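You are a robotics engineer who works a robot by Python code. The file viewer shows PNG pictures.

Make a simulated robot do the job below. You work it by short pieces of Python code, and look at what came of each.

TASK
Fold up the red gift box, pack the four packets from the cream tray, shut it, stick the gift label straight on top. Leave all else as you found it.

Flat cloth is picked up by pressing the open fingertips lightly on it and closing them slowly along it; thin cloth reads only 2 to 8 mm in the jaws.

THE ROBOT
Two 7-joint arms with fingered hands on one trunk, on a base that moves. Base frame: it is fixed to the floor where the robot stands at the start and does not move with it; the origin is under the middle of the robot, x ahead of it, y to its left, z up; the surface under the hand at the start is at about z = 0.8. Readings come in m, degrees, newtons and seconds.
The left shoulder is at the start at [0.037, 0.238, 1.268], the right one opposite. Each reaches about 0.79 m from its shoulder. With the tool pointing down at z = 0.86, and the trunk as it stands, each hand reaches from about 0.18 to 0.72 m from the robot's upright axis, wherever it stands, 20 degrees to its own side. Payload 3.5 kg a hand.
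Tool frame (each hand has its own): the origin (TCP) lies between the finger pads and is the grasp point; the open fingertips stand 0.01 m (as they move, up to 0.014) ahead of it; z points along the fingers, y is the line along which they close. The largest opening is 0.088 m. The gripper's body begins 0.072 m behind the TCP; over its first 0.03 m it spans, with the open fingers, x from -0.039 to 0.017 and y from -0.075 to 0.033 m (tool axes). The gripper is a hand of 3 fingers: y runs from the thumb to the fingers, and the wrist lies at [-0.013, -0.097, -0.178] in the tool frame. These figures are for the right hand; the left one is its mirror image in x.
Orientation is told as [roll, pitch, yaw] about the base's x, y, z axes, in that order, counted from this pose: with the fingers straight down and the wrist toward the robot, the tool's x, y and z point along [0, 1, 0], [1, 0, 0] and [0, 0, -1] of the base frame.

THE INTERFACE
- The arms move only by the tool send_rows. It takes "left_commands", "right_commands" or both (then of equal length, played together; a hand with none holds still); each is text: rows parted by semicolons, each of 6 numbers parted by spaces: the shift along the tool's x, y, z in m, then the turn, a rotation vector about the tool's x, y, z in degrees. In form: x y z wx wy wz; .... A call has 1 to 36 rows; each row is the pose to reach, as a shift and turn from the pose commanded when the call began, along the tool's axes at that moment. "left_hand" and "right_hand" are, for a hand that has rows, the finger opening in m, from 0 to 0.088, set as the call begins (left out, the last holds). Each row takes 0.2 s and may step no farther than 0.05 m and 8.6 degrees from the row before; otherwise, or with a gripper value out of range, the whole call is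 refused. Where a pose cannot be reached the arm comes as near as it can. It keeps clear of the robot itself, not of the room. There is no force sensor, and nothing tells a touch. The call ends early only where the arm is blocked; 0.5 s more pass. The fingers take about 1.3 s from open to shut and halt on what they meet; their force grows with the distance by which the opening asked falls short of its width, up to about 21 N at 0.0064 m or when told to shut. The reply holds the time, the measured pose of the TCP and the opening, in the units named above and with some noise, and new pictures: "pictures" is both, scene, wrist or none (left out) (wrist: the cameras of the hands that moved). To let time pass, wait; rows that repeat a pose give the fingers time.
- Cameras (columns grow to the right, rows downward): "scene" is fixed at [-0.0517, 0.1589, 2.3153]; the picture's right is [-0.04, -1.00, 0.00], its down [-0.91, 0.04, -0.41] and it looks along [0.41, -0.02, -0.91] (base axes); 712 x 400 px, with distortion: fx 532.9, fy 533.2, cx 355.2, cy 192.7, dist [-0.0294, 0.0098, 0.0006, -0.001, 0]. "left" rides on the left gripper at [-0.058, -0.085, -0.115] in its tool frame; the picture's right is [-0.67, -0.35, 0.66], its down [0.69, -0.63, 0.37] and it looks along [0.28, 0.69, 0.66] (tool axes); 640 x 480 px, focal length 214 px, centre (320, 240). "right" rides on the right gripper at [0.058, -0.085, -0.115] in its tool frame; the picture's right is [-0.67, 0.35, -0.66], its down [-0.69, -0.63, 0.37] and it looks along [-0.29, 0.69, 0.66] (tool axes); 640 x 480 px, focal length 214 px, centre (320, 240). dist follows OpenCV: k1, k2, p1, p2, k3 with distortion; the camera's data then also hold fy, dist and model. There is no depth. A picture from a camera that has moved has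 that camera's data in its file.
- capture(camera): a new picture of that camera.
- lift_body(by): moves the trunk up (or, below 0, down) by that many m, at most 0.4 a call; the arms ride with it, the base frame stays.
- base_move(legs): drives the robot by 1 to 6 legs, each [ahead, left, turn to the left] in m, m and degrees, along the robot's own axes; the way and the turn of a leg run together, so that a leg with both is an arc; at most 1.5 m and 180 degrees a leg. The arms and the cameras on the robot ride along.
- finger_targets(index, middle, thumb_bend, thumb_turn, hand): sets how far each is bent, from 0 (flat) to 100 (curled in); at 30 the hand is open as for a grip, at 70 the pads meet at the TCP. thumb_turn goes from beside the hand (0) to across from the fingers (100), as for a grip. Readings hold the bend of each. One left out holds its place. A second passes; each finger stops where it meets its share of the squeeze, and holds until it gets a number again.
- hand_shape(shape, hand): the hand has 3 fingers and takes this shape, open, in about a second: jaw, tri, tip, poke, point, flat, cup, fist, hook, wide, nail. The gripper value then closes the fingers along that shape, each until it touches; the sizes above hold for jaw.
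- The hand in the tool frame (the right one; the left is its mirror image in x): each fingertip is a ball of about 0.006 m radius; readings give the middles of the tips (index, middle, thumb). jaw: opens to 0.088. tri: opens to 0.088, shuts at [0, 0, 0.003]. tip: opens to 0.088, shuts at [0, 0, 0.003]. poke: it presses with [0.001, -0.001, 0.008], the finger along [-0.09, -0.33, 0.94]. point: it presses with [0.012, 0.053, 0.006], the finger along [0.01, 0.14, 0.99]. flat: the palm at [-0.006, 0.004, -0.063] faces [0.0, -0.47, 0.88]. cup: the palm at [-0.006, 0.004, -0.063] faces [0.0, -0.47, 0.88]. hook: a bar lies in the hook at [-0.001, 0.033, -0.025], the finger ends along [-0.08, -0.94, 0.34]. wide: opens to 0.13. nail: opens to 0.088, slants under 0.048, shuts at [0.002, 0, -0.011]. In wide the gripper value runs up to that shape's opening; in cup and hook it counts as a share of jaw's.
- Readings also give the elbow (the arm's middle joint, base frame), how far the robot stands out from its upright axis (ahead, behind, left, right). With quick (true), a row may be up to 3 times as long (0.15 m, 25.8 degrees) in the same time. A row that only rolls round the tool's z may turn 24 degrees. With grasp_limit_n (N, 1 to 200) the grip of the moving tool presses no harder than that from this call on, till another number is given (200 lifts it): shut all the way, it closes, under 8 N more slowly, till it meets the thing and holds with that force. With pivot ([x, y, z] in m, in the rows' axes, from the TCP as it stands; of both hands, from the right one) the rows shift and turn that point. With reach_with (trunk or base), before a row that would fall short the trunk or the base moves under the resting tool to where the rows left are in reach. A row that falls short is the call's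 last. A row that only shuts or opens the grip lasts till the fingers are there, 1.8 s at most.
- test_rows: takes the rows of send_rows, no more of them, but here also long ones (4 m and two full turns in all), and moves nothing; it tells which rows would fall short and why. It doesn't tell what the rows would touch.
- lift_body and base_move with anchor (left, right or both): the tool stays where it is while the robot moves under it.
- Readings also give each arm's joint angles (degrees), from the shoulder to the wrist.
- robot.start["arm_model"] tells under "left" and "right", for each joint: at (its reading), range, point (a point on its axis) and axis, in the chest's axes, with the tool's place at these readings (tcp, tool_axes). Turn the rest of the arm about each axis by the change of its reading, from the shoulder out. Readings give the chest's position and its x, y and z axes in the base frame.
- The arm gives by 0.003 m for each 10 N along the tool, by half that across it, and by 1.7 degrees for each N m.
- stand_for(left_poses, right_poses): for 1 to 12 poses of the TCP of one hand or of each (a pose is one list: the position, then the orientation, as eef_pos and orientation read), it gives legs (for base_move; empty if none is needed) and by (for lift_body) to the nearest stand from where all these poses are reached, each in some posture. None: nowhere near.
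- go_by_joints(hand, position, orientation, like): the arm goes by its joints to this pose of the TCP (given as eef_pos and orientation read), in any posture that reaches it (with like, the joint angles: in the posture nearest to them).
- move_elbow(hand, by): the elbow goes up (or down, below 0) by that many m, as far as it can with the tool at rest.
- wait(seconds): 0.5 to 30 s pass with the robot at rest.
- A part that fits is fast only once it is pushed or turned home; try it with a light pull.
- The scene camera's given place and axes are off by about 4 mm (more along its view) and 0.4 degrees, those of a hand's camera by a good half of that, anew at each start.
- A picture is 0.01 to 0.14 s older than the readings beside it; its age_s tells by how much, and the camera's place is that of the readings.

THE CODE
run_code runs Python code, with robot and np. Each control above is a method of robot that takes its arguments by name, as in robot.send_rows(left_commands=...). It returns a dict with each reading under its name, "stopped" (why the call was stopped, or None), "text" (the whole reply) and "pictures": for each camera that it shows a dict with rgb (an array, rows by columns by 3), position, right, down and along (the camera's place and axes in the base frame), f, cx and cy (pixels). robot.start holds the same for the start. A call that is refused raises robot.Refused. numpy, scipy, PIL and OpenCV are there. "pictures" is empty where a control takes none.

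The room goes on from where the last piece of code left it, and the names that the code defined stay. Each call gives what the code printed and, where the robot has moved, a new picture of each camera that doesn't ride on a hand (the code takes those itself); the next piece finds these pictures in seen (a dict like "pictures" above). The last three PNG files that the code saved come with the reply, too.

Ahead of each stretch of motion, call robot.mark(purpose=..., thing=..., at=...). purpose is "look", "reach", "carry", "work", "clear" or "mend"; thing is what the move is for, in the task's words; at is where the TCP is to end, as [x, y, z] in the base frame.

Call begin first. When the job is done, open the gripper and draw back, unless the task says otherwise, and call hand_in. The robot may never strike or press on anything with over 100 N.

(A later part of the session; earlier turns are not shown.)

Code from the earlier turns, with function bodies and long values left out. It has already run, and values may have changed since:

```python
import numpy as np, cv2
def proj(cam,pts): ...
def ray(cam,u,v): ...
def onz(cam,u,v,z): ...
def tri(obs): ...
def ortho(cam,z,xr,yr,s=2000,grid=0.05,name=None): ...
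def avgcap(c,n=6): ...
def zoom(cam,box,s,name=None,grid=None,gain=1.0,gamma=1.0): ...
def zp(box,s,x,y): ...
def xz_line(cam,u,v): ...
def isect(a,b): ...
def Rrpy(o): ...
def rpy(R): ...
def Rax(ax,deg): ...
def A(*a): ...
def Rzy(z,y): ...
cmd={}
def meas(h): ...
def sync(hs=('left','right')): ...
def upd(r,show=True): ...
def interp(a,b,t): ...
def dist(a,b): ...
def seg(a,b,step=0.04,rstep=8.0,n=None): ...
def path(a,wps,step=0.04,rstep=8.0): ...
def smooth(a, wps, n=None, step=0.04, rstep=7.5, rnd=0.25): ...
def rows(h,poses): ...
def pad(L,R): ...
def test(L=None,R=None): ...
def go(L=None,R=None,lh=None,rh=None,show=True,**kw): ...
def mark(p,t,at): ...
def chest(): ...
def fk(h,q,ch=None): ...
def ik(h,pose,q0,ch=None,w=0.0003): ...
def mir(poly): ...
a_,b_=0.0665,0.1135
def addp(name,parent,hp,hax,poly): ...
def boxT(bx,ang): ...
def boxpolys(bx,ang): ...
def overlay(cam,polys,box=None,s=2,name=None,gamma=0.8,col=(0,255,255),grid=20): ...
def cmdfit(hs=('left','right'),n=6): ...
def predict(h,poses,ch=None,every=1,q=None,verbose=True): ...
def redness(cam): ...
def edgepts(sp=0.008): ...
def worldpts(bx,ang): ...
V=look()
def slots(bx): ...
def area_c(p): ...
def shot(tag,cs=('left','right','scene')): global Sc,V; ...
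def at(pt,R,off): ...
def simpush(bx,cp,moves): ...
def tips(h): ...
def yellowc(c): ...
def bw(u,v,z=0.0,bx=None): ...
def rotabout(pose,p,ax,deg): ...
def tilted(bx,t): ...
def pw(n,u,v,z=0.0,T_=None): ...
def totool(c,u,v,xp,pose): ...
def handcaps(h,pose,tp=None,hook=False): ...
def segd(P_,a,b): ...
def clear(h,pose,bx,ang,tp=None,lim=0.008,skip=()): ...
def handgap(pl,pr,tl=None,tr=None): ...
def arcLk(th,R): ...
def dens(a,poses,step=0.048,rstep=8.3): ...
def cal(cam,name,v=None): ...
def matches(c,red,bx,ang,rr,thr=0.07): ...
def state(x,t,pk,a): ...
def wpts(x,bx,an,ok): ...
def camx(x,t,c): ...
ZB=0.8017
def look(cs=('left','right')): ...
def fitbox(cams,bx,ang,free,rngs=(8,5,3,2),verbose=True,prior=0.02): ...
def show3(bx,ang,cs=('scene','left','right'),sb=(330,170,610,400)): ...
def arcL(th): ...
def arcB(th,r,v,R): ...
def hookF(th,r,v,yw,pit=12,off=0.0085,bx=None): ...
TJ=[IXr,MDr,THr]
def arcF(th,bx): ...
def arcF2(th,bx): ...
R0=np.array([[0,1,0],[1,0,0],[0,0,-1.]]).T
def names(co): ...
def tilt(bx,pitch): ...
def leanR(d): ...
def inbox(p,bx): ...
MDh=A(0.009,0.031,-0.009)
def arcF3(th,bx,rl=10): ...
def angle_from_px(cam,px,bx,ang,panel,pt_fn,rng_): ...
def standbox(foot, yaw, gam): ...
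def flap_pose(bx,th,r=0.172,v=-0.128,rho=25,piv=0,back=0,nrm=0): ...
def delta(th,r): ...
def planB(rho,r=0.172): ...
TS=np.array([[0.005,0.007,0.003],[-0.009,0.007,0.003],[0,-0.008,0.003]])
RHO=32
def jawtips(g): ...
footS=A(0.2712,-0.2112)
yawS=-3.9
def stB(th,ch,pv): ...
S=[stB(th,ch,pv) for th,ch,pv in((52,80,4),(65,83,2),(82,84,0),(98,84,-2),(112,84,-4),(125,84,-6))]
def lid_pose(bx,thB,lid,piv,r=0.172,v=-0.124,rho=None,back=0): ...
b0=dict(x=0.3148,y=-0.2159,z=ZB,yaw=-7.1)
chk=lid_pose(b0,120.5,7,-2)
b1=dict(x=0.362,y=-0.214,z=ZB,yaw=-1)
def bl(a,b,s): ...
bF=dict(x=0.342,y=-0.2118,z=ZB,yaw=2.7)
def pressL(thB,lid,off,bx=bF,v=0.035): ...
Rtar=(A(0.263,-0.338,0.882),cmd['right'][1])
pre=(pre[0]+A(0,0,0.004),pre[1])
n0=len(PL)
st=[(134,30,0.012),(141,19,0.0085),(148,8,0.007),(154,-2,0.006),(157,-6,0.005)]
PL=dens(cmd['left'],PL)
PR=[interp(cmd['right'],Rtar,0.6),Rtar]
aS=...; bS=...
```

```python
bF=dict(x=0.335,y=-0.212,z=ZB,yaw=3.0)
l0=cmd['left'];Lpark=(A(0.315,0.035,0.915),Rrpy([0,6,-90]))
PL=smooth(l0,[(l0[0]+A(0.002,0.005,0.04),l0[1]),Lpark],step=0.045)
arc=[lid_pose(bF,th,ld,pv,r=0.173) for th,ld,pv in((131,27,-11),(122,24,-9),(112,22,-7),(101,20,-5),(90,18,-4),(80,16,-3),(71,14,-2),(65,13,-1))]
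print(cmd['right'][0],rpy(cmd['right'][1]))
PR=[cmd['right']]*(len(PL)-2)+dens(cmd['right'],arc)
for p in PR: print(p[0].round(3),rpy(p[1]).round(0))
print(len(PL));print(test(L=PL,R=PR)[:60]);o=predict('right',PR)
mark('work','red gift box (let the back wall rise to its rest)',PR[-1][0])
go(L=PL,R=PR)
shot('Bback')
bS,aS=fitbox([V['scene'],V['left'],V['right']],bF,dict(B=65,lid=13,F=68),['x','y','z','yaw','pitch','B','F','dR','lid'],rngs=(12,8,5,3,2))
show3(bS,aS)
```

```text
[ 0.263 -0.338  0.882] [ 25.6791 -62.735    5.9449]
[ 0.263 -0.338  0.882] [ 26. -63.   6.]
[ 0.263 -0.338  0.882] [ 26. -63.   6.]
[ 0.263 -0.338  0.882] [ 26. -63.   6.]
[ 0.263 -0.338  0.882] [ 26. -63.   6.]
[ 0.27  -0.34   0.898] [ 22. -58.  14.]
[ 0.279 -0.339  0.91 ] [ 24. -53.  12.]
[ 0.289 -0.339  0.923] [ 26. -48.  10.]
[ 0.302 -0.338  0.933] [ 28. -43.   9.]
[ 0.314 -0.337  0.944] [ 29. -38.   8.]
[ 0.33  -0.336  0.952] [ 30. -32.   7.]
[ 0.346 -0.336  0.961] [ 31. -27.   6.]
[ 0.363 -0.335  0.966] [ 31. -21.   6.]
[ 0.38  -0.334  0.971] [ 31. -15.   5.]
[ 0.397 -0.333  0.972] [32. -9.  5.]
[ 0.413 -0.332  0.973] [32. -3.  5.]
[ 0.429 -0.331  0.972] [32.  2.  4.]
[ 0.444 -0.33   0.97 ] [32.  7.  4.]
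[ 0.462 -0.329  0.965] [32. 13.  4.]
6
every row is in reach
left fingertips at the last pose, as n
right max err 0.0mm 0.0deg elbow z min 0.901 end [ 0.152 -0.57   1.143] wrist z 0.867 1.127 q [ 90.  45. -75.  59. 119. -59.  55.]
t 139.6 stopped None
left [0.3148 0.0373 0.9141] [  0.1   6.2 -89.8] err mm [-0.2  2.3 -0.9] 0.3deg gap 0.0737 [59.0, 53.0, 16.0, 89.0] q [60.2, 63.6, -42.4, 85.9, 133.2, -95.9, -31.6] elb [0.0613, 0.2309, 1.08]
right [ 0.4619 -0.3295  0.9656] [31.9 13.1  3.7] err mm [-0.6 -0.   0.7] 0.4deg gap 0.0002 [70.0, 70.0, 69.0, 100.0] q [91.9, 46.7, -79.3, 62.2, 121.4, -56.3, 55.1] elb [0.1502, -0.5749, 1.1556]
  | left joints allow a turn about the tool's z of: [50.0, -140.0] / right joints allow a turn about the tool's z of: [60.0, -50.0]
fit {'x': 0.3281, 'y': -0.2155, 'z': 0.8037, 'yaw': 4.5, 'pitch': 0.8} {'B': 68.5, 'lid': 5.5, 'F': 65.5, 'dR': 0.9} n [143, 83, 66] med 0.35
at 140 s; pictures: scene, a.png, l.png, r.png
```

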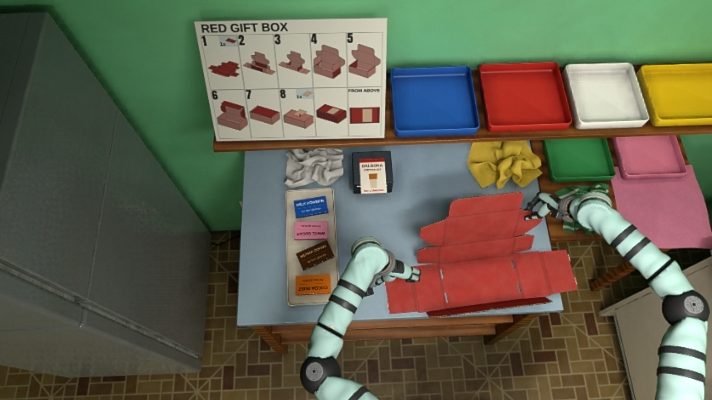

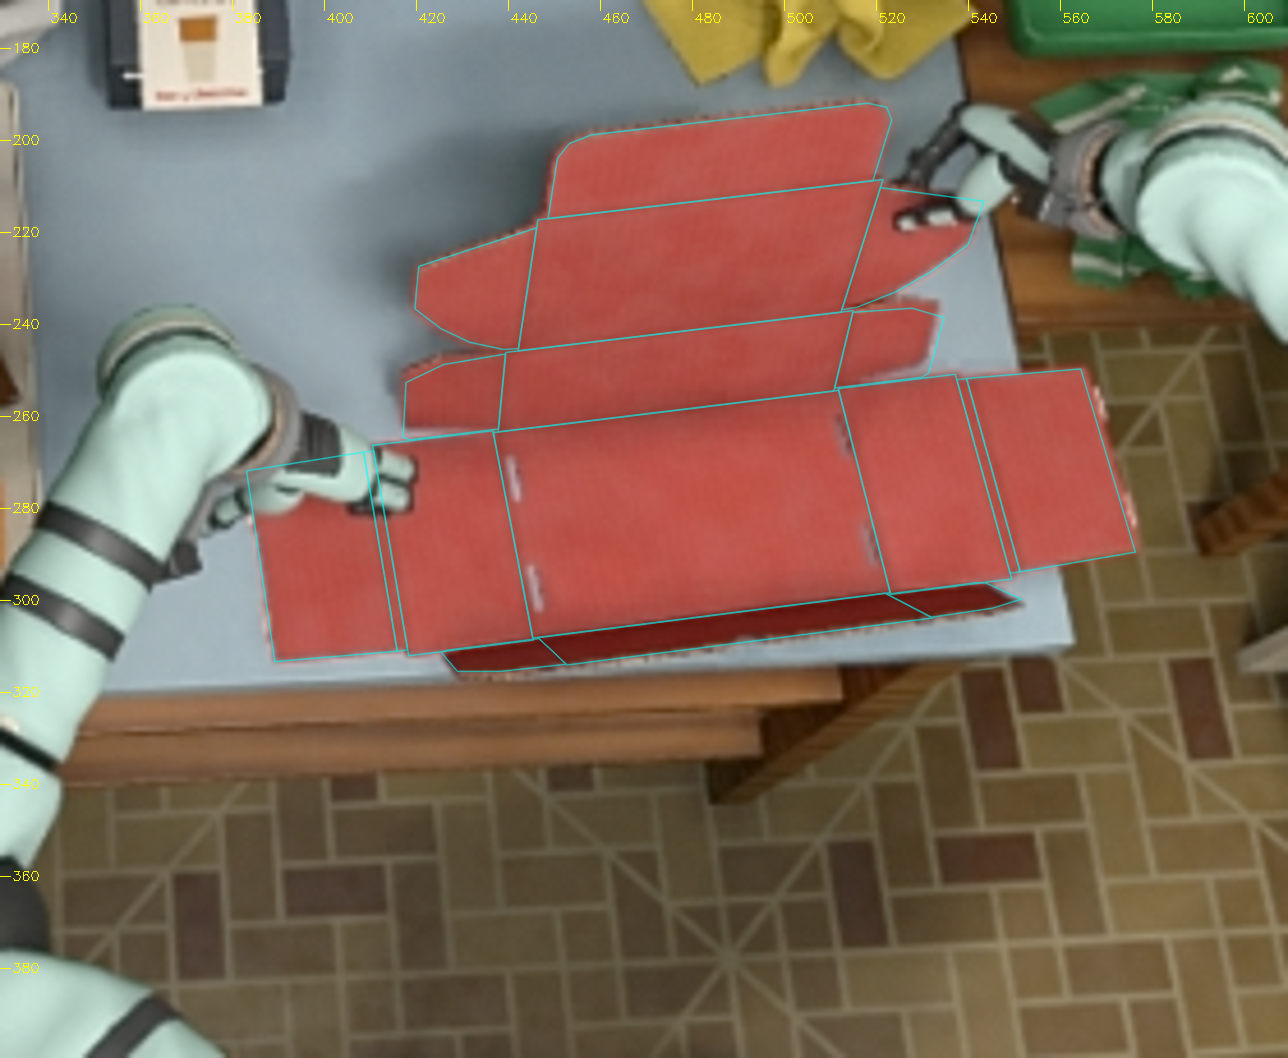

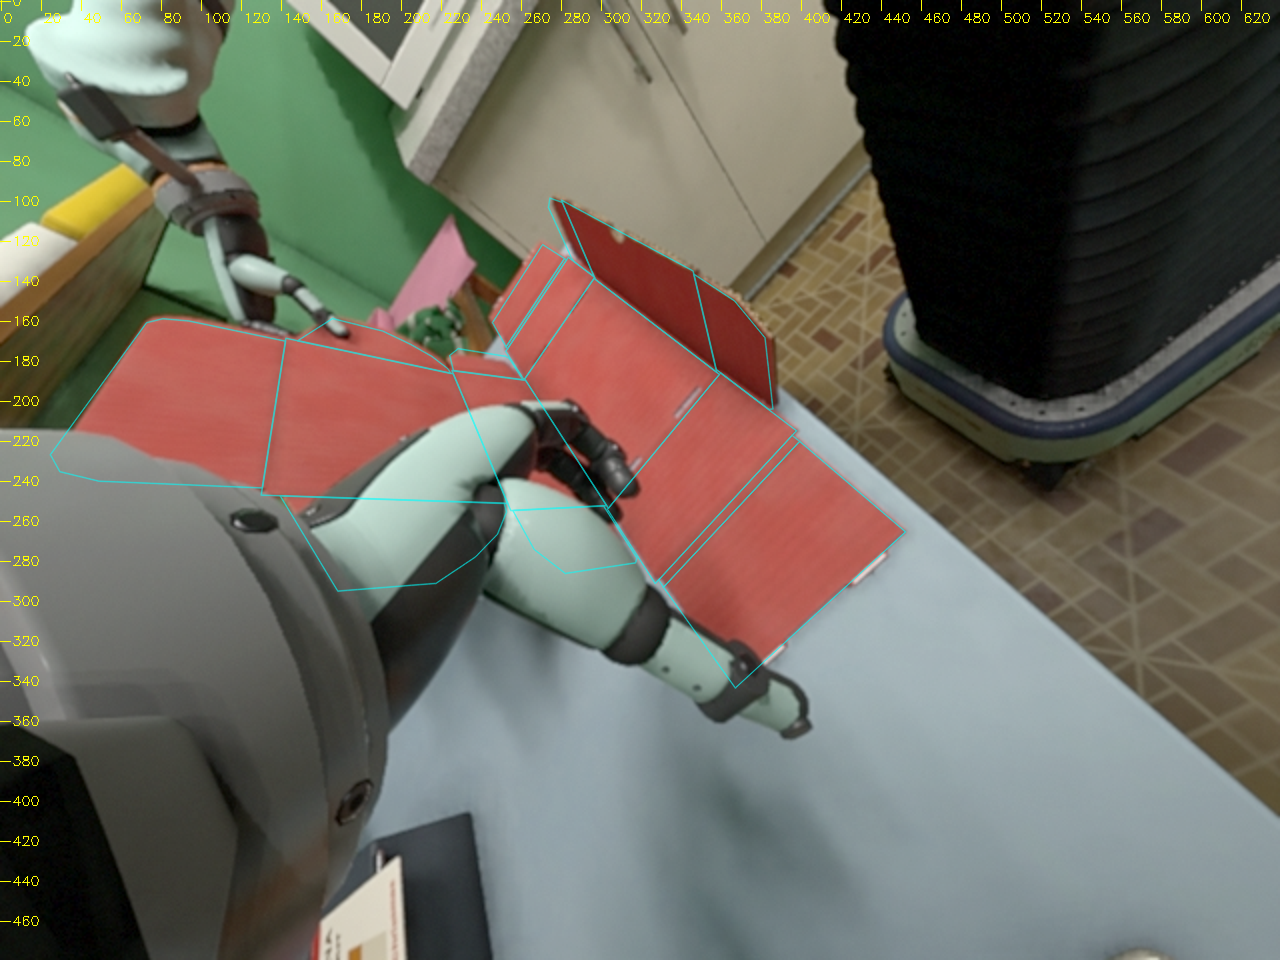

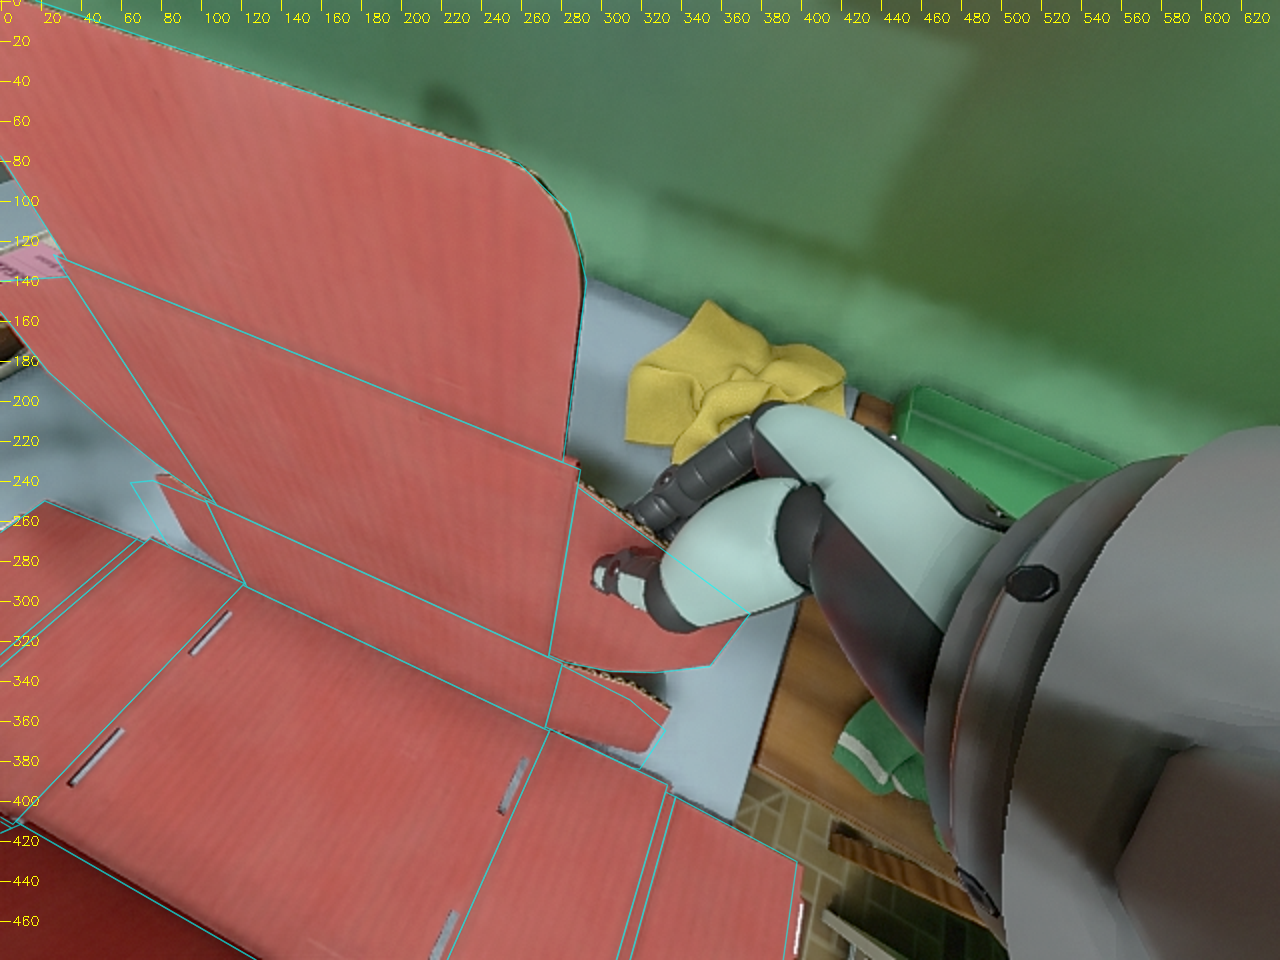

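```python
BX=dict(x=0.3283,y=-0.2152,z=ZB,yaw=4.5);ANG=dict(B=66,lid=8,F=66,eBR=-9,eBL=-8)
TJL=TJ*A(-1,1,1)
def Rbox(o,bx=None): return Rax('z',(bx or BX)['yaw'])@Rrpy(o)
def earpt(name,phi,W,re,h,off,bx=None):
    wall='B' if name[1]=='B' else 'F';T_=boxT(bx or BX,{wall:W,name:phi})[name]
    return T_[0]@A((a_+h)*(1 if wall=='B' else -1),(0.1103+re)*(1 if name[2]=='L' else -1),-off)+T_[1]
G3=jawtips(0.03)
def backR(phi,re=0.045,off=0.008):
    W=np.interp(phi,[-10,20,60,90,125],[66,72,72,66,62])
    Rm=Rbox([np.interp(phi,[0,60,125],[40,36,28]),np.interp(phi,[0,125],[8,0]),np.interp(phi,[0,125],[0,-22])])
    return at(earpt('eBR',phi,W,re,0.038,off),Rm,G3[0]),W
def frontR(phi,re=0.044,off=0.0085):
    W=np.interp(phi,[-10,20,60,90,125],[66,72,72,66,62])
    Rm=Rbox([np.interp(phi,[0,125],[14,-4]),np.interp(phi,[0,125],[-16,-14]),np.interp(phi,[0,125],[10,92])])
    return at(earpt('eFR',phi,W,re,0.042,off),Rm,G3[2]),W
HL=(bw(0.0,0.022,0,BX),Rbox([0,0,-12]));HL[0][2]=0.8055
print('hold',HL[0],clear('left',HL,BX,ANG,TJL,lim=0.015))
for phi in (-9,10,30,50,70,90,110,125):
    p,W=backR(phi);print('B',phi,p[0].round(3),clear('right',p,BX,dict(ANG,B=W,eBR=phi),G3),'|',np.round(handgap(HL,p,TJL,G3)[0],3))
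for phi in (0,20,40,60,80,100,115,125):
    p,W=frontR(phi);print('F',phi,p[0].round(3),clear('right',p,BX,dict(ANG,F=W,eBR=55,eFR=phi),G3),'|',np.round(handgap(HL,p,TJL,G3)[0],3),handgap(HL,p,TJL,G3)[1:])
o=predict('left',dens(cmd['left'],[(HL[0]+A(0,0,0.11),HL[1]),HL]))
o=predict('right',dens(cmd['right'],[backR(0)[0],backR(125)[0],frontR(0)[0],frontR(125)[0]]))
```

```text
hold [ 0.3266 -0.1933  0.8055] index3/base:-5 middle3/base:-5 middle3/TABLE:-4 thumb3/base:-4 index3/TABLE:-3 thumb3/TABLE:-2 middle3/B:9 middle2/base:10 thumb3/F:10 index2/base:11 index3/B:12 middle2/TABLE:12 index2/TABLE:13 middle2/B:13 index2/B:14
B -9 [ 0.415 -0.37   0.834] index3/eBR:1 index2/eBR:2 middle2/eBR:2 middle3/eBR:2 index1/eBR:6 | 0.145
B 10 [ 0.4   -0.373  0.841] index3/eBR:1 middle3/eBR:5 index2/eBR:6 | 0.147
B 30 [ 0.383 -0.37   0.846] index3/eBR:1 middle3/eBR:7 | 0.142
B 50 [ 0.369 -0.362  0.85 ] index3/eBR:1 | 0.131
B 70 [ 0.359 -0.349  0.854] index3/eBR:1 | 0.107
B 90 [ 0.356 -0.333  0.857] index3/eBR:1 | 0.084
B 110 [ 0.357 -0.315  0.858] index3/eBR:1 | 0.064
B 125 [ 0.361 -0.302  0.857] index3/eBR:1 index2/eBR:8 | 0.042
F 0 [ 0.269 -0.373  0.848] thumb3/eFR:1 | 0.11 ('cam', 'cam')
F 20 [ 0.285 -0.367  0.854] thumb3/eFR:1 | 0.112 ('cam', 'index1')
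F 40 [ 0.296 -0.357  0.859] thumb3/eFR:1 | 0.103 ('cam', 'index1')
F 60 [ 0.304 -0.343  0.863] thumb3/eFR:1 | 0.09 ('cam', 'index1')
F 80 [ 0.303 -0.327  0.867] thumb3/eFR:1 | 0.071 ('cam', 'index1')
F 100 [ 0.297 -0.311  0.869] thumb3/eFR:1 | 0.049 ('cam', 'index1')
F 115 [ 0.289 -0.299  0.869] thumb3/eFR:1 | 0.032 ('cam', 'index1')
F 125 [ 0.283 -0.292  0.868] thumb3/eFR:1 | 0.021 ('cam', 'index1')
left max err 0.0mm 0.0deg elbow z min 1.000 end [0.123 0.097 1.   ] wrist z 0.983 1.101 q [ 64.  32. -65.  97.  54. -89.  96.]
right max err 0.1mm 0.1deg elbow z min 1.039 end [ 0.144 -0.584  1.203] wrist z 0.978 1.09 q [ 104.   51. -121.   92.   -1.   35.   57.]
at 140 s; pictures: none, as the robot has not moved
```

```python
mark('reach','red gift box (hold the base)',HL[0])
upd(robot.hand_shape(shape='jaw',hand='left'))
l0=cmd['left']
PL=smooth(l0,[(HL[0]+A(-0.004,0.04,0.075),interp(l0,HL,0.85)[1]),(HL[0]+A(0,0,0.012),HL[1])])+[(HL[0]+A(0,0,0.004),HL[1]),HL]
r0=cmd['right'];Rb_=Rax('z',BX['yaw'])
pb=backR(-9,off=0.016)[0]
PR=smooth(r0,[(r0[0]+Rb_@A(-0.012,-0.075,-0.02),interp(r0,pb,0.3)[1]),(pb[0]+Rb_@A(0.004,-0.042,0.035),pb[1]),pb])
PR=[r0]*2+PR
print(len(PL),len(PR))
PL2,PR2=pad(PL,PR)
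for i,(p,q_) in enumerate(zip(PR2,PL2)):
    print(i,p[0].round(3),clear('right',p,BX,ANG,G3,lim=0.007),'|',q_[0].round(3),clear('left',q_,BX,ANG,TJL))
print(test(L=PL,R=PR)[:60]);o=predict('right',PR);o=predict('left',PL)
```

```text
t 140.5 stopped None
left [0.3144 0.037  0.9144] [  0.1   6.2 -89.8] err mm [-0.6  2.  -0.6] 0.3deg gap 0.0809 [32.0, 31.0, 34.0, 97.0] q [60.2, 63.5, -42.5, 85.8, 133.2, -95.9, -31.6] elb [0.0613, 0.2309, 1.08]
right [ 0.462  -0.3297  0.9657] [31.8 12.9  3.5] err mm [-0.5 -0.2  0.8] 0.3deg gap 0.0002 [69.0, 70.0, 69.0, 100.0] q [91.9, 46.6, -79.4, 62.2, 121.0, -56.0, 55.3] elb [0.1502, -0.5749, 1.1556]
15 9
0 [ 0.462 -0.329  0.965]  | [0.315 0.024 0.913] 
1 [ 0.462 -0.329  0.965]  | [0.316 0.005 0.91 ] 
2 [ 0.461 -0.349  0.96 ]  | [ 0.317 -0.013  0.906] 
3 [ 0.458 -0.38   0.949]  | [ 0.318 -0.032  0.903] 
4 [ 0.45  -0.403  0.927]  | [ 0.318 -0.05   0.899] 
5 [ 0.44  -0.407  0.896]  | [ 0.319 -0.069  0.895] 
6 [ 0.43  -0.401  0.865]  | [ 0.32  -0.087  0.891] 
7 [ 0.425 -0.379  0.841] index3/eBR:4 index2/eBR:6 middle3/eBR:6 | [ 0.321 -0.106  0.887] 
8 [ 0.423 -0.368  0.831]  | [ 0.322 -0.125  0.881] 
9 [ 0.423 -0.368  0.831]  | [ 0.323 -0.144  0.873] 
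10 [ 0.423 -0.368  0.831]  | [ 0.324 -0.164  0.859] 
11 [ 0.423 -0.368  0.831]  | [ 0.326 -0.184  0.831] 
12 [ 0.423 -0.368  0.831]  | [ 0.327 -0.193  0.818] middle3/base:6 index3/base:7 thumb3/base:7
13 [ 0.423 -0.368  0.831]  | [ 0.327 -0.193  0.81 ] middle3/base:-2 index3/base:-1 thumb3/base:-1 middle3/TABLE:0 index3/TABLE:1 thumb3/TABLE:2
14 [ 0.423 -0.368  0.831]  | [ 0.327 -0.193  0.806] index3/base:-5 middle3/base:-5 middle3/TABLE:-4 thumb3/base:-4 index3/TABLE:-3 thumb3/TABLE:-2
every row is in reach
left fingertips at the last pose, as n
right max err 0.0mm 0.0deg elbow z min 1.067 end [ 0.116 -0.625  1.067] wrist z 0.971 1.127 q [ 70.  51. -75.  70. 115. -32.  37.]
left max err 0.0mm 0.0deg elbow z min 0.977 end [0.11  0.092 0.977] wrist z 0.983 1.1 q [ 59.  30. -59.  96.  52. -92.  92.]
at 142 s; pictures: scene
```

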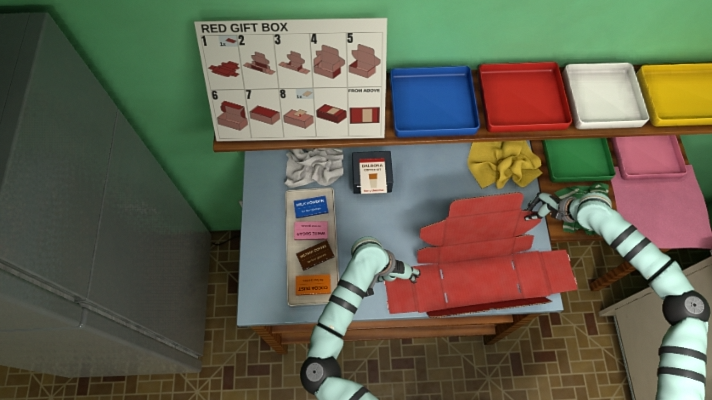

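```python
pb=backR(-9,off=0.02)[0]
PR=[r0]*3+smooth(r0,[(r0[0]+Rb_@A(-0.012,-0.075,-0.02),interp(r0,pb,0.3)[1]),(pb[0]+Rb_@A(0.004,-0.045,0.035),pb[1]),pb],n=10)
mark('reach','red gift box (back right ear)',pb[0])
go(L=PL,R=PR,lh=0.088,rh=0.03)
shot('ear0')
b4,a4=fitbox([V['scene'],V['left'],V['right']],BX,ANG,['x','y','yaw','B','F','lid','eBR','eFR','eBL','eFL'],rngs=(8,5,3,2))
show3(b4,a4)
```

```text
t 146.0 stopped None
left [ 0.3249 -0.1945  0.811 ] [-0.1 -1.3 -7.5] err mm [-1.7 -1.2  5.5] 1.3deg gap 0.0794 [30.0, 31.0, 35.0, 97.0] q [61.5, 31.4, -62.1, 97.7, 52.3, -91.2, 95.2] elb [0.1124, 0.0938, 0.9907]
right [ 0.4266 -0.3659  0.8284] [39.8  8.2  4.5] err mm [ 0.4  0.9 -1. ] 0.3deg gap 0.0313 [56.0, 57.0, 55.0, 100.0] q [71.0, 49.5, -75.1, 67.8, 116.6, -33.1, 36.3] elb [0.119, -0.6183, 1.0698]
  | left joints allow a turn about the tool's z of: [140.0, -80.0] / right joints allow a turn about the tool's z of: [80.0, -50.0]
fit {'x': 0.3286, 'y': -0.2165, 'z': 0.8017, 'yaw': 4.7} {'B': 69.0, 'lid': 4.7, 'F': 66.6, 'eBR': -9.1, 'eBL': -7.9, 'eFR': -2.1, 'eFL': 14.9} n [151, 32, 55] med 0.31
at 147 s; pictures: scene, a.png, l.png, r.png
```

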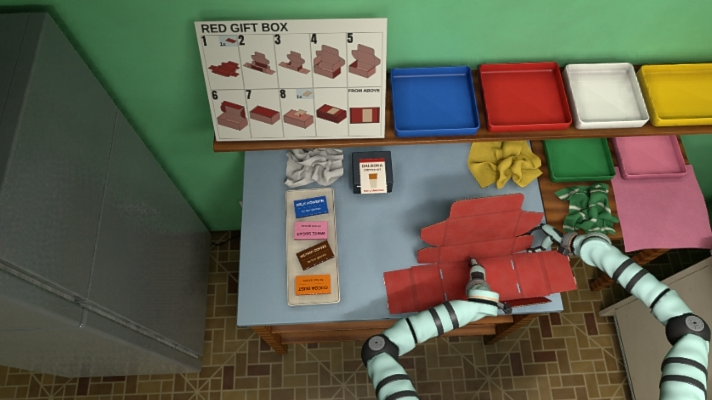

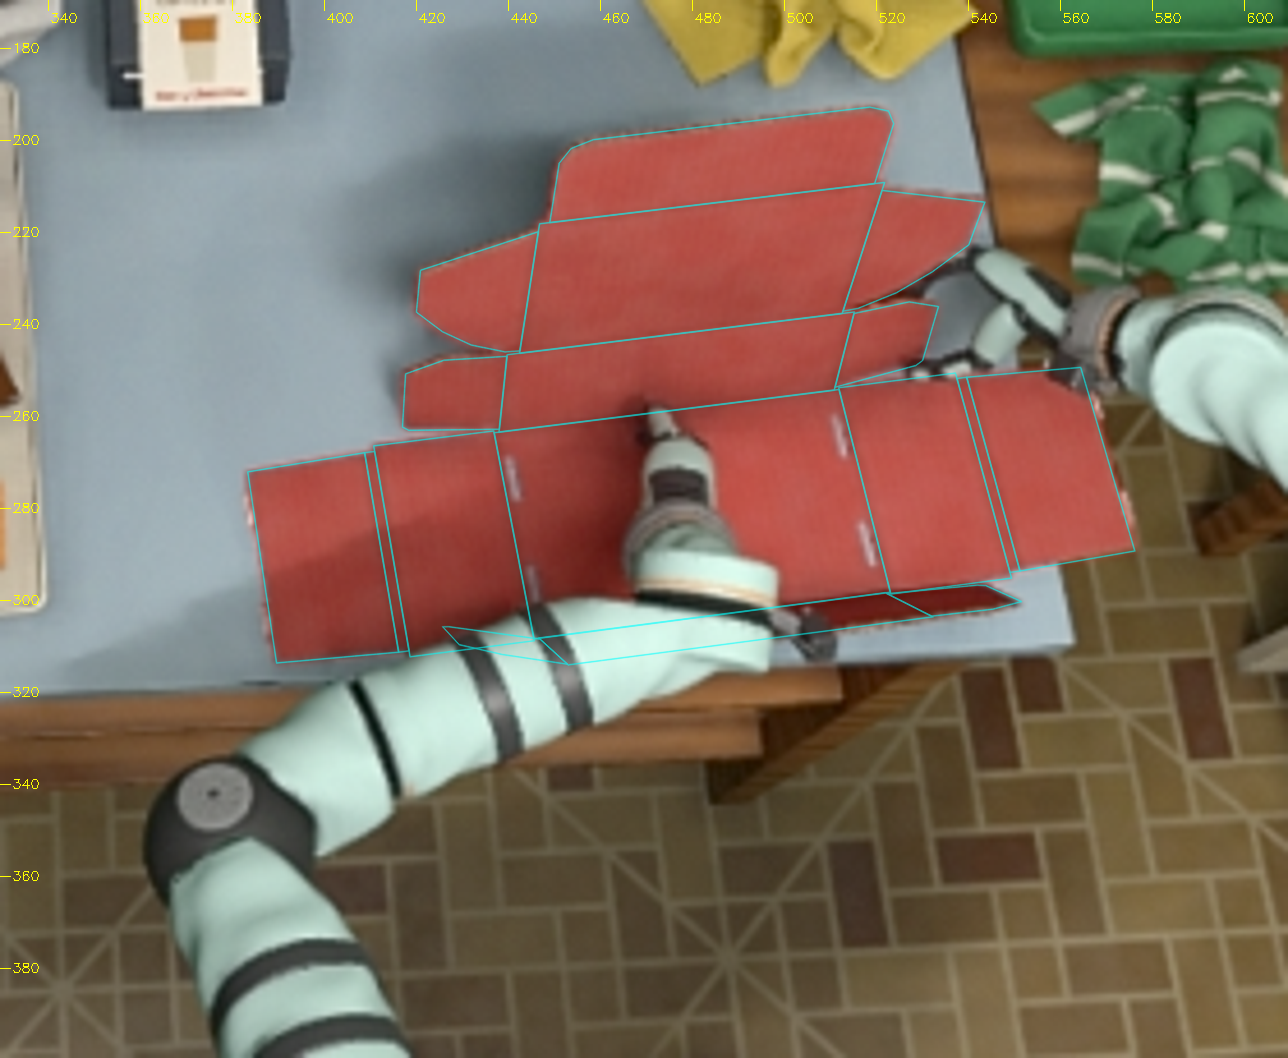

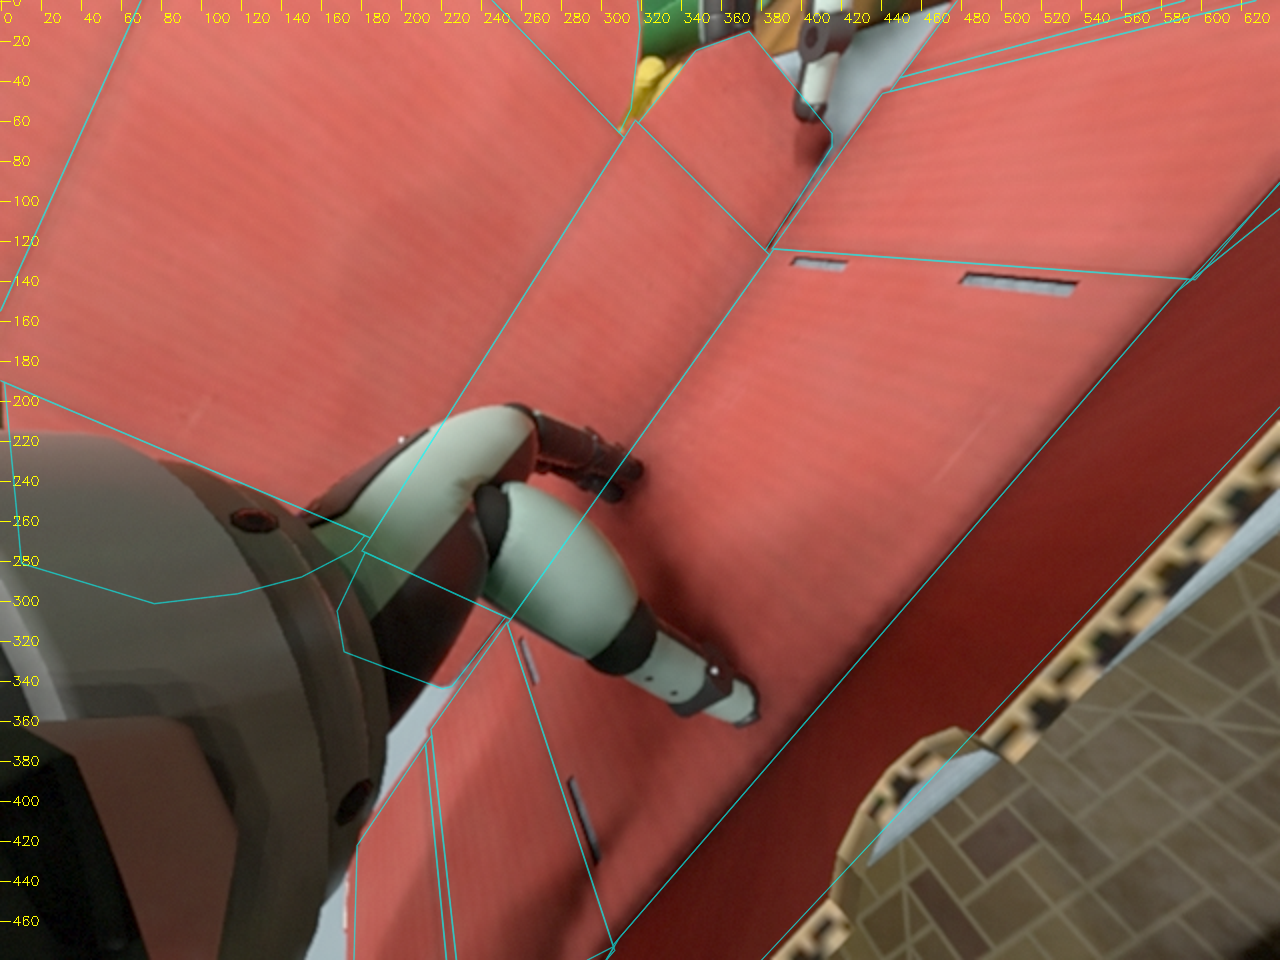

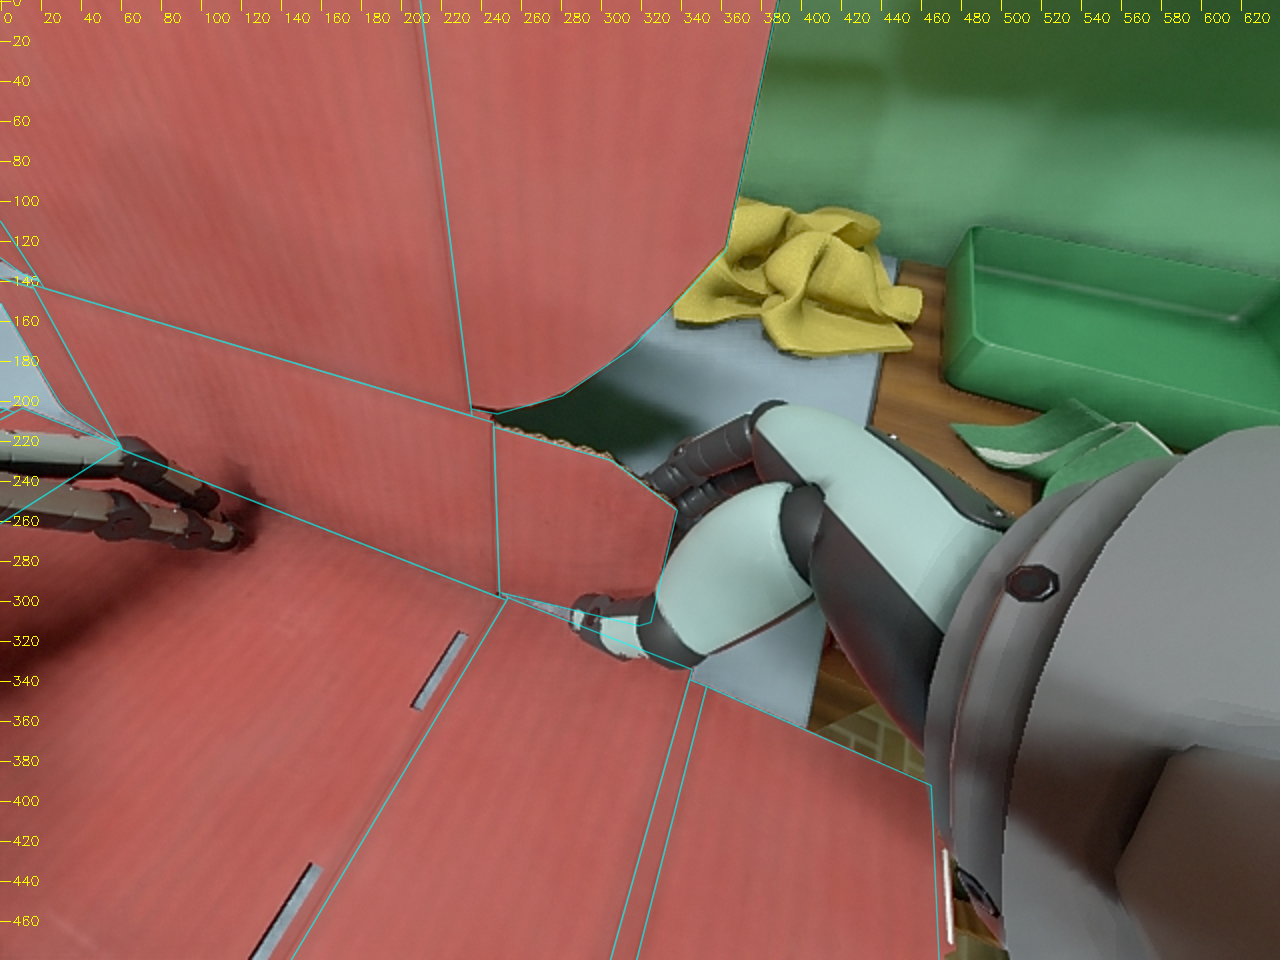

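```python
BX=dict(b4);ANG=dict(B=69,lid=5,F=66,eBR=-9,eBL=-8,eFR=-2)
def backR(phi,re=0.045,off=0.008):
    W=np.interp(phi,[-10,20,60,90,125],[69,75,75,69,64])
    Rm=Rbox([np.interp(phi,[0,60,125],[40,36,28]),np.interp(phi,[0,125],[8,0]),np.interp(phi,[0,125],[0,-22])])
    return at(earpt('eBR',phi,W,re,0.038,off),Rm,G3[0]),W
PR=dens(cmd['right'],[backR(f_)[0] for f_ in (-5,15,38,62,86,108,124,130)])
mark('work','red gift box (fold the back right ear in)',PR[-1][0])
go(R=PR)
shot('ear1')
b4,a4=fitbox([V['scene'],V['left'],V['right']],BX,dict(ANG,eBR=128,B=64),['x','y','yaw','B','F','lid','eBR'],rngs=(10,8,5,3,2))
show3(b4,a4)
```

```text
t 149.8 stopped None
left [ 0.3246 -0.1943  0.8114] [ 0.1 -1.4 -7.4] err mm [-2.  -1.   5.9] 1.4deg gap 0.0847 [30.0, 30.0, 32.0, 97.0] q [61.6, 31.4, -62.1, 97.8, 52.5, -91.8, 95.5] elb [0.1155, 0.0977, 0.9874]
right [ 0.3635 -0.2988  0.8553] [ 28.1   0.  -17.3] err mm [ 2.4  1.3 -0.2] 0.1deg gap 0.0312 [56.0, 57.0, 55.0, 100.0] q [75.1, 49.5, -79.2, 103.6, 49.2, -66.7, 135.1] elb [0.1239, -0.6114, 1.0822]
  | right joints allow a turn about the tool's z of: [40.0, -360.0]
fit {'x': 0.33, 'y': -0.2159, 'z': 0.8017, 'yaw': 5.0} {'B': 70.7, 'lid': 5.3, 'F': 65.6, 'eBR': 116.5, 'eBL': -8.0, 'eFR': -2.0} n [162, 15, 40] med 0.29
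at 150 s; pictures: scene, a.png, l.png, r.png
```

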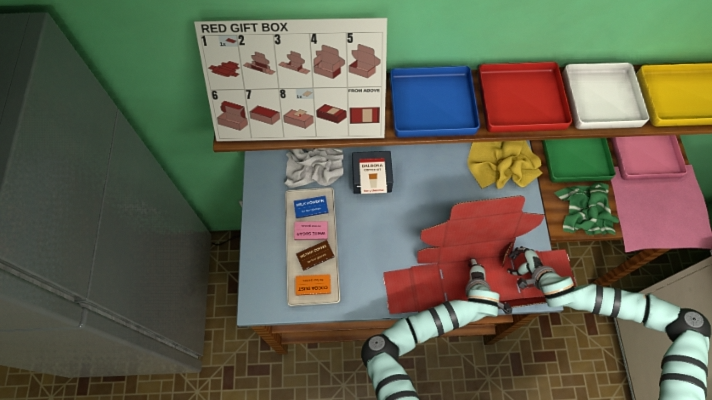

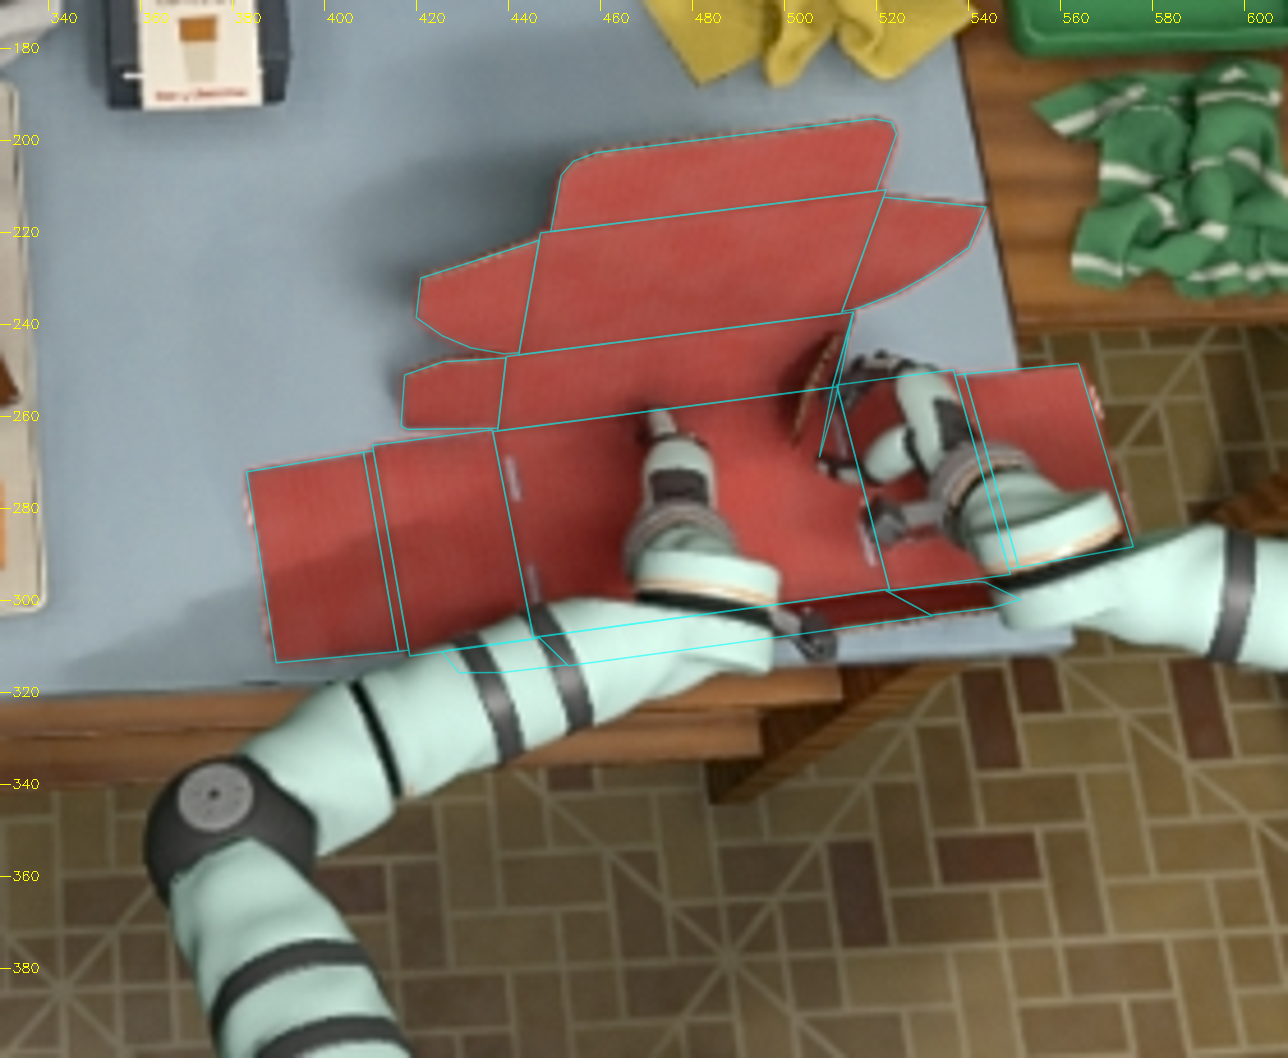

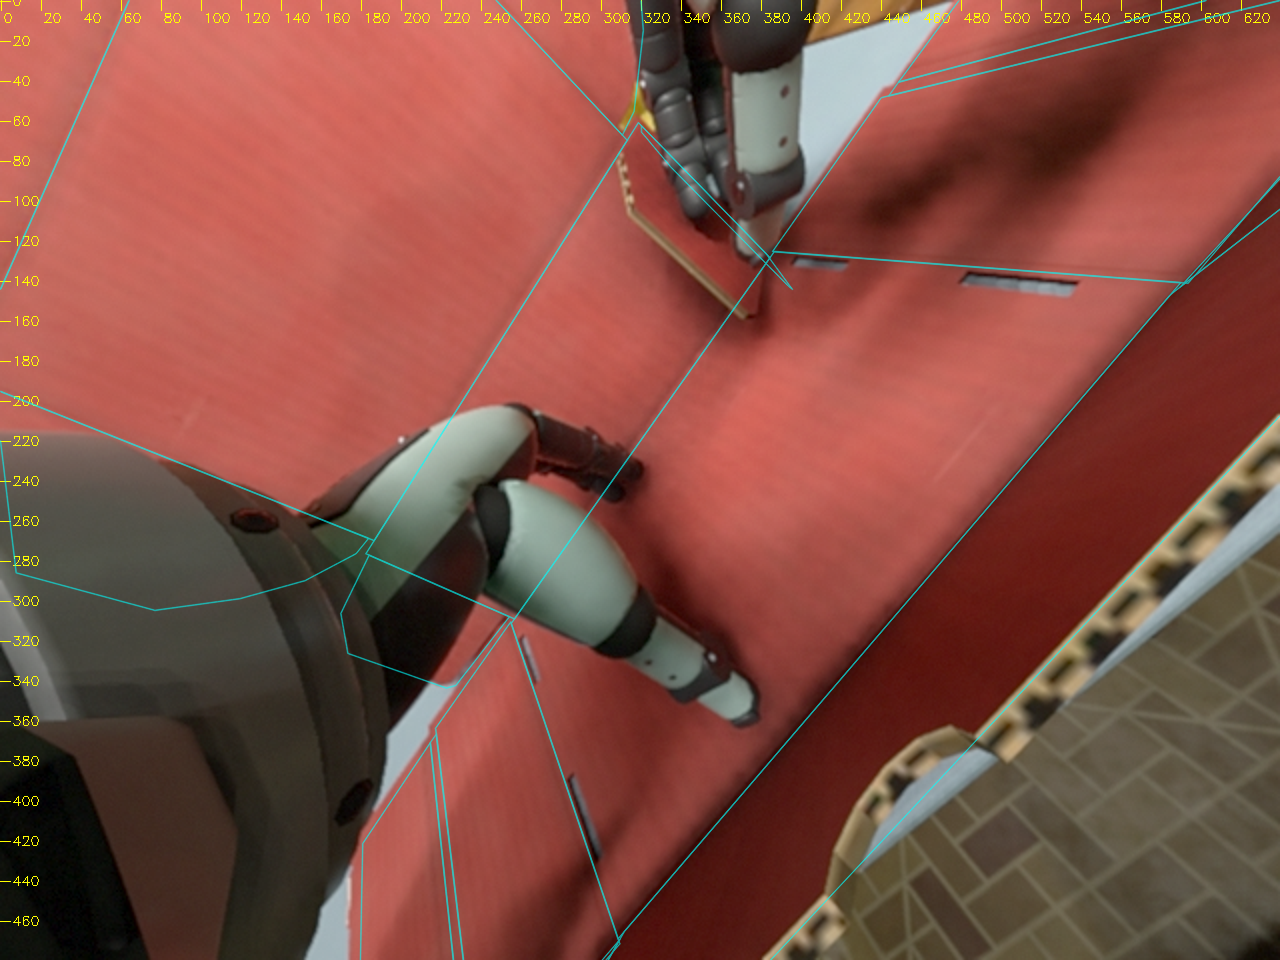

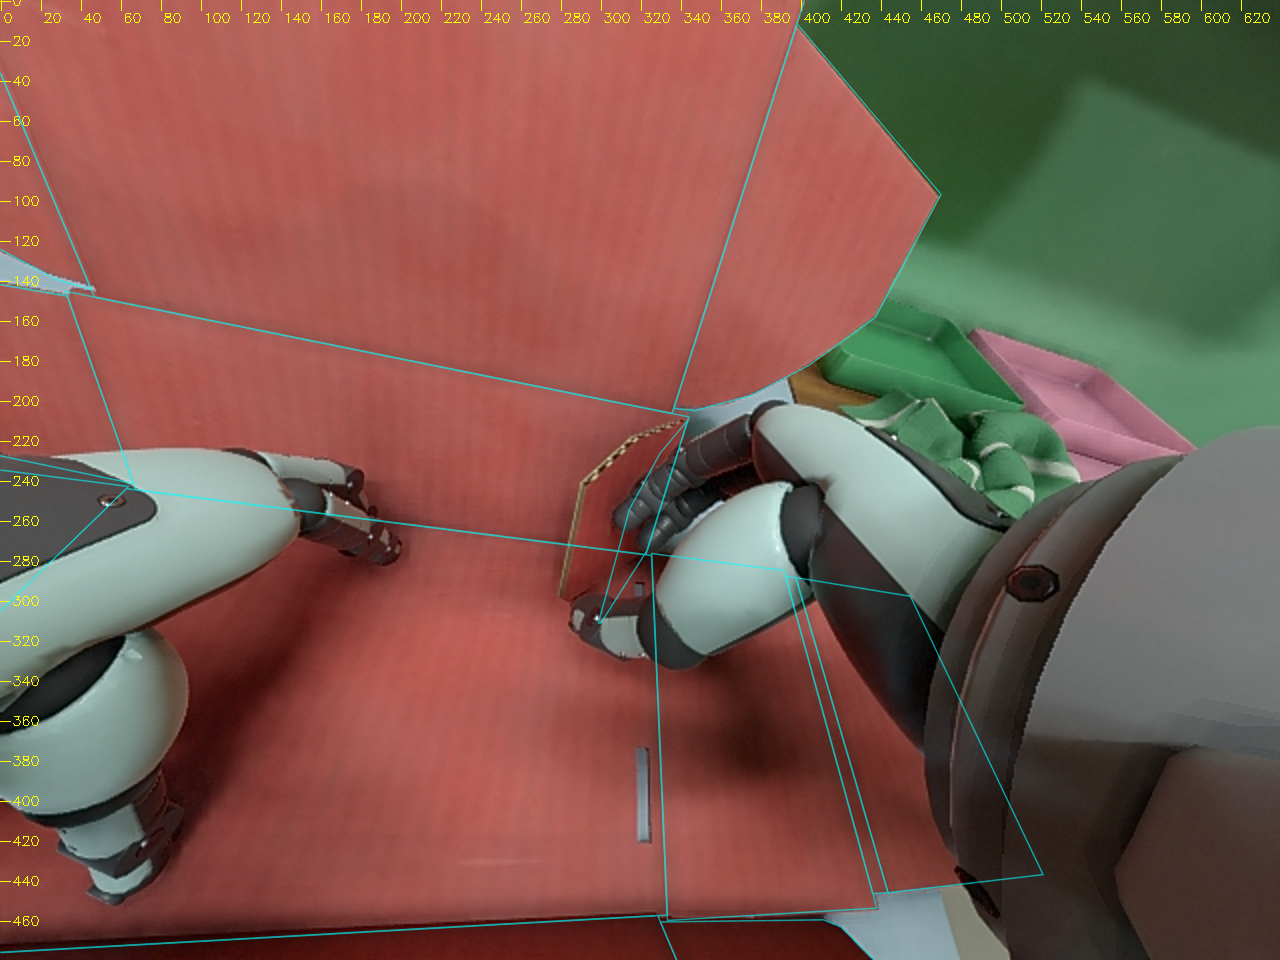

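```python
BX=dict(b4);ANG=dict(B=70,lid=5,F=66,eBR=62,eBL=-8,eFR=-2)
def frontR(phi,re=0.044,off=0.0085):
    W=np.interp(phi,[-10,20,60,90,125],[66,70,70,67,65])
    Rm=Rbox([np.interp(phi,[0,125],[16,-2]),np.interp(phi,[0,125],[-16,-18]),np.interp(phi,[0,125],[8,80])])
    return at(earpt('eFR',phi,W,re,0.042,off),Rm,G3[2]),W
r0=cmd['right'];Rb_=Rax('z',BX['yaw'])
pf=frontR(-2,off=0.02)[0]
w1=(r0[0]+Rb_@A(-0.012,-0.07,0.0),interp(r0,pf,0.35)[1])
w2=(pf[0]+Rb_@A(0.012,-0.04,0.014),pf[1])
P1=smooth(r0,[w1,w2,pf],step=0.035)
for p in P1: print(p[0].round(3),clear('right',p,BX,ANG,G3,lim=0.007))
P2=dens(pf,[frontR(f_)[0] for f_ in (0,20,42,64,86,106,122,130)])
print(np.round(handgap(cmd['left'],P2[-1],None,G3)[0],3),len(P2))
print(test(R=P1+P2)[:60]);o=predict('right',P1+P2)
```

```text
[ 0.36  -0.32   0.856] middle2/eBR:-8 middle1/eBR:-5 middle3/eBR:-2 index1/eBR:1 index2/eBR:2
[ 0.354 -0.352  0.856] index3/eBR:-6 index2/eBR:-2 middle3/eBR:4
[ 0.338 -0.377  0.856] 
[ 0.315 -0.393  0.856] 
[ 0.288 -0.403  0.855] thumb3/eFR:7
[ 0.265 -0.388  0.847] thumb3/eFR:5
[ 0.26  -0.375  0.843] 
0.032 14
every row is in reach
right fingertips at the last pose, as 
right max err 0.0mm 0.0deg elbow z min 1.086 end [ 0.13  -0.609  1.178] wrist z 0.977 1.009 q [  97.   55. -112.   94.   -1.   26.   67.]
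at 150 s; pictures: scene
```

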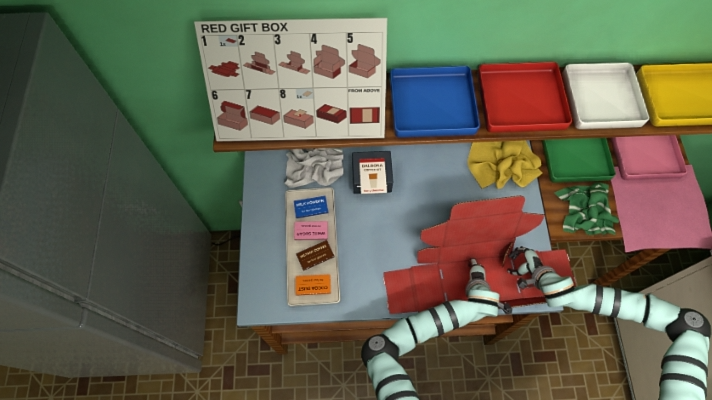

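```python
mark('reach','red gift box (front right ear)',pf[0])
go(R=P1)
shot('ear2a');Va=V
mark('work','red gift box (fold the front right ear in)',P2[-1][0])
go(R=P2)
shot('ear2')
b4,a4=fitbox([Va['scene'],Va['left'],Va['right']],BX,ANG,['x','y','yaw','B','F','lid','eBR'],rngs=(10,8,5,3,2))
show3(b4,dict(a4,eFR=130))
```

```text
t 151.7 stopped None
left [ 0.325  -0.1943  0.8114] [ 0.1 -1.4 -7.4] err mm [-1.6 -1.   5.9] 1.4deg gap 0.0784 [30.0, 29.0, 38.0, 97.0] q [61.5, 31.3, -62.2, 97.5, 52.2, -91.2, 95.2] elb [0.1119, 0.0964, 0.9887]
right [ 0.2601 -0.3738  0.8435] [ 16.1 -16.2  13. ] err mm [0.3 1.2 0.9] 0.2deg gap 0.0296 [57.0, 57.0, 57.0, 100.0] q [61.8, 71.3, -82.1, 126.5, 15.9, -48.2, 115.1] elb [0.039, -0.7064, 1.0972]
  | right joints allow a turn about the tool's z of: [60.0, -300.0]
t 155.5 stopped None
left [ 0.326  -0.1948  0.8113] [ 0.  -1.3 -7.5] err mm [-0.6 -1.5  5.8] 1.3deg gap 0.076 [30.0, 30.0, 38.0, 97.0] q [61.5, 31.3, -62.1, 97.5, 52.4, -91.3, 95.1] elb [0.1114, 0.0956, 0.9878]
right [ 0.2913 -0.2901  0.8679] [ -2.3 -18.   85.2] err mm [ 0.7 -0.1  0.1] 0.3deg gap 0.0304 [57.0, 57.0, 56.0, 100.0] q [98.9, 54.2, -115.0, 95.4, 4.2, 25.5, 62.1] elb [0.1334, -0.6052, 1.1847]
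  | right joints allow a turn about the tool's z of: [130.0, -260.0]
fit {'x': 0.3289, 'y': -0.2158, 'z': 0.8017, 'yaw': 3.8} {'B': 68.8, 'lid': 5.7, 'F': 63.8, 'eBR': 72.6, 'eBL': -8.0, 'eFR': -2.0} n [138, 13, 77] med 0.25
at 156 s; pictures: scene, a.png, l.png, r.png
```

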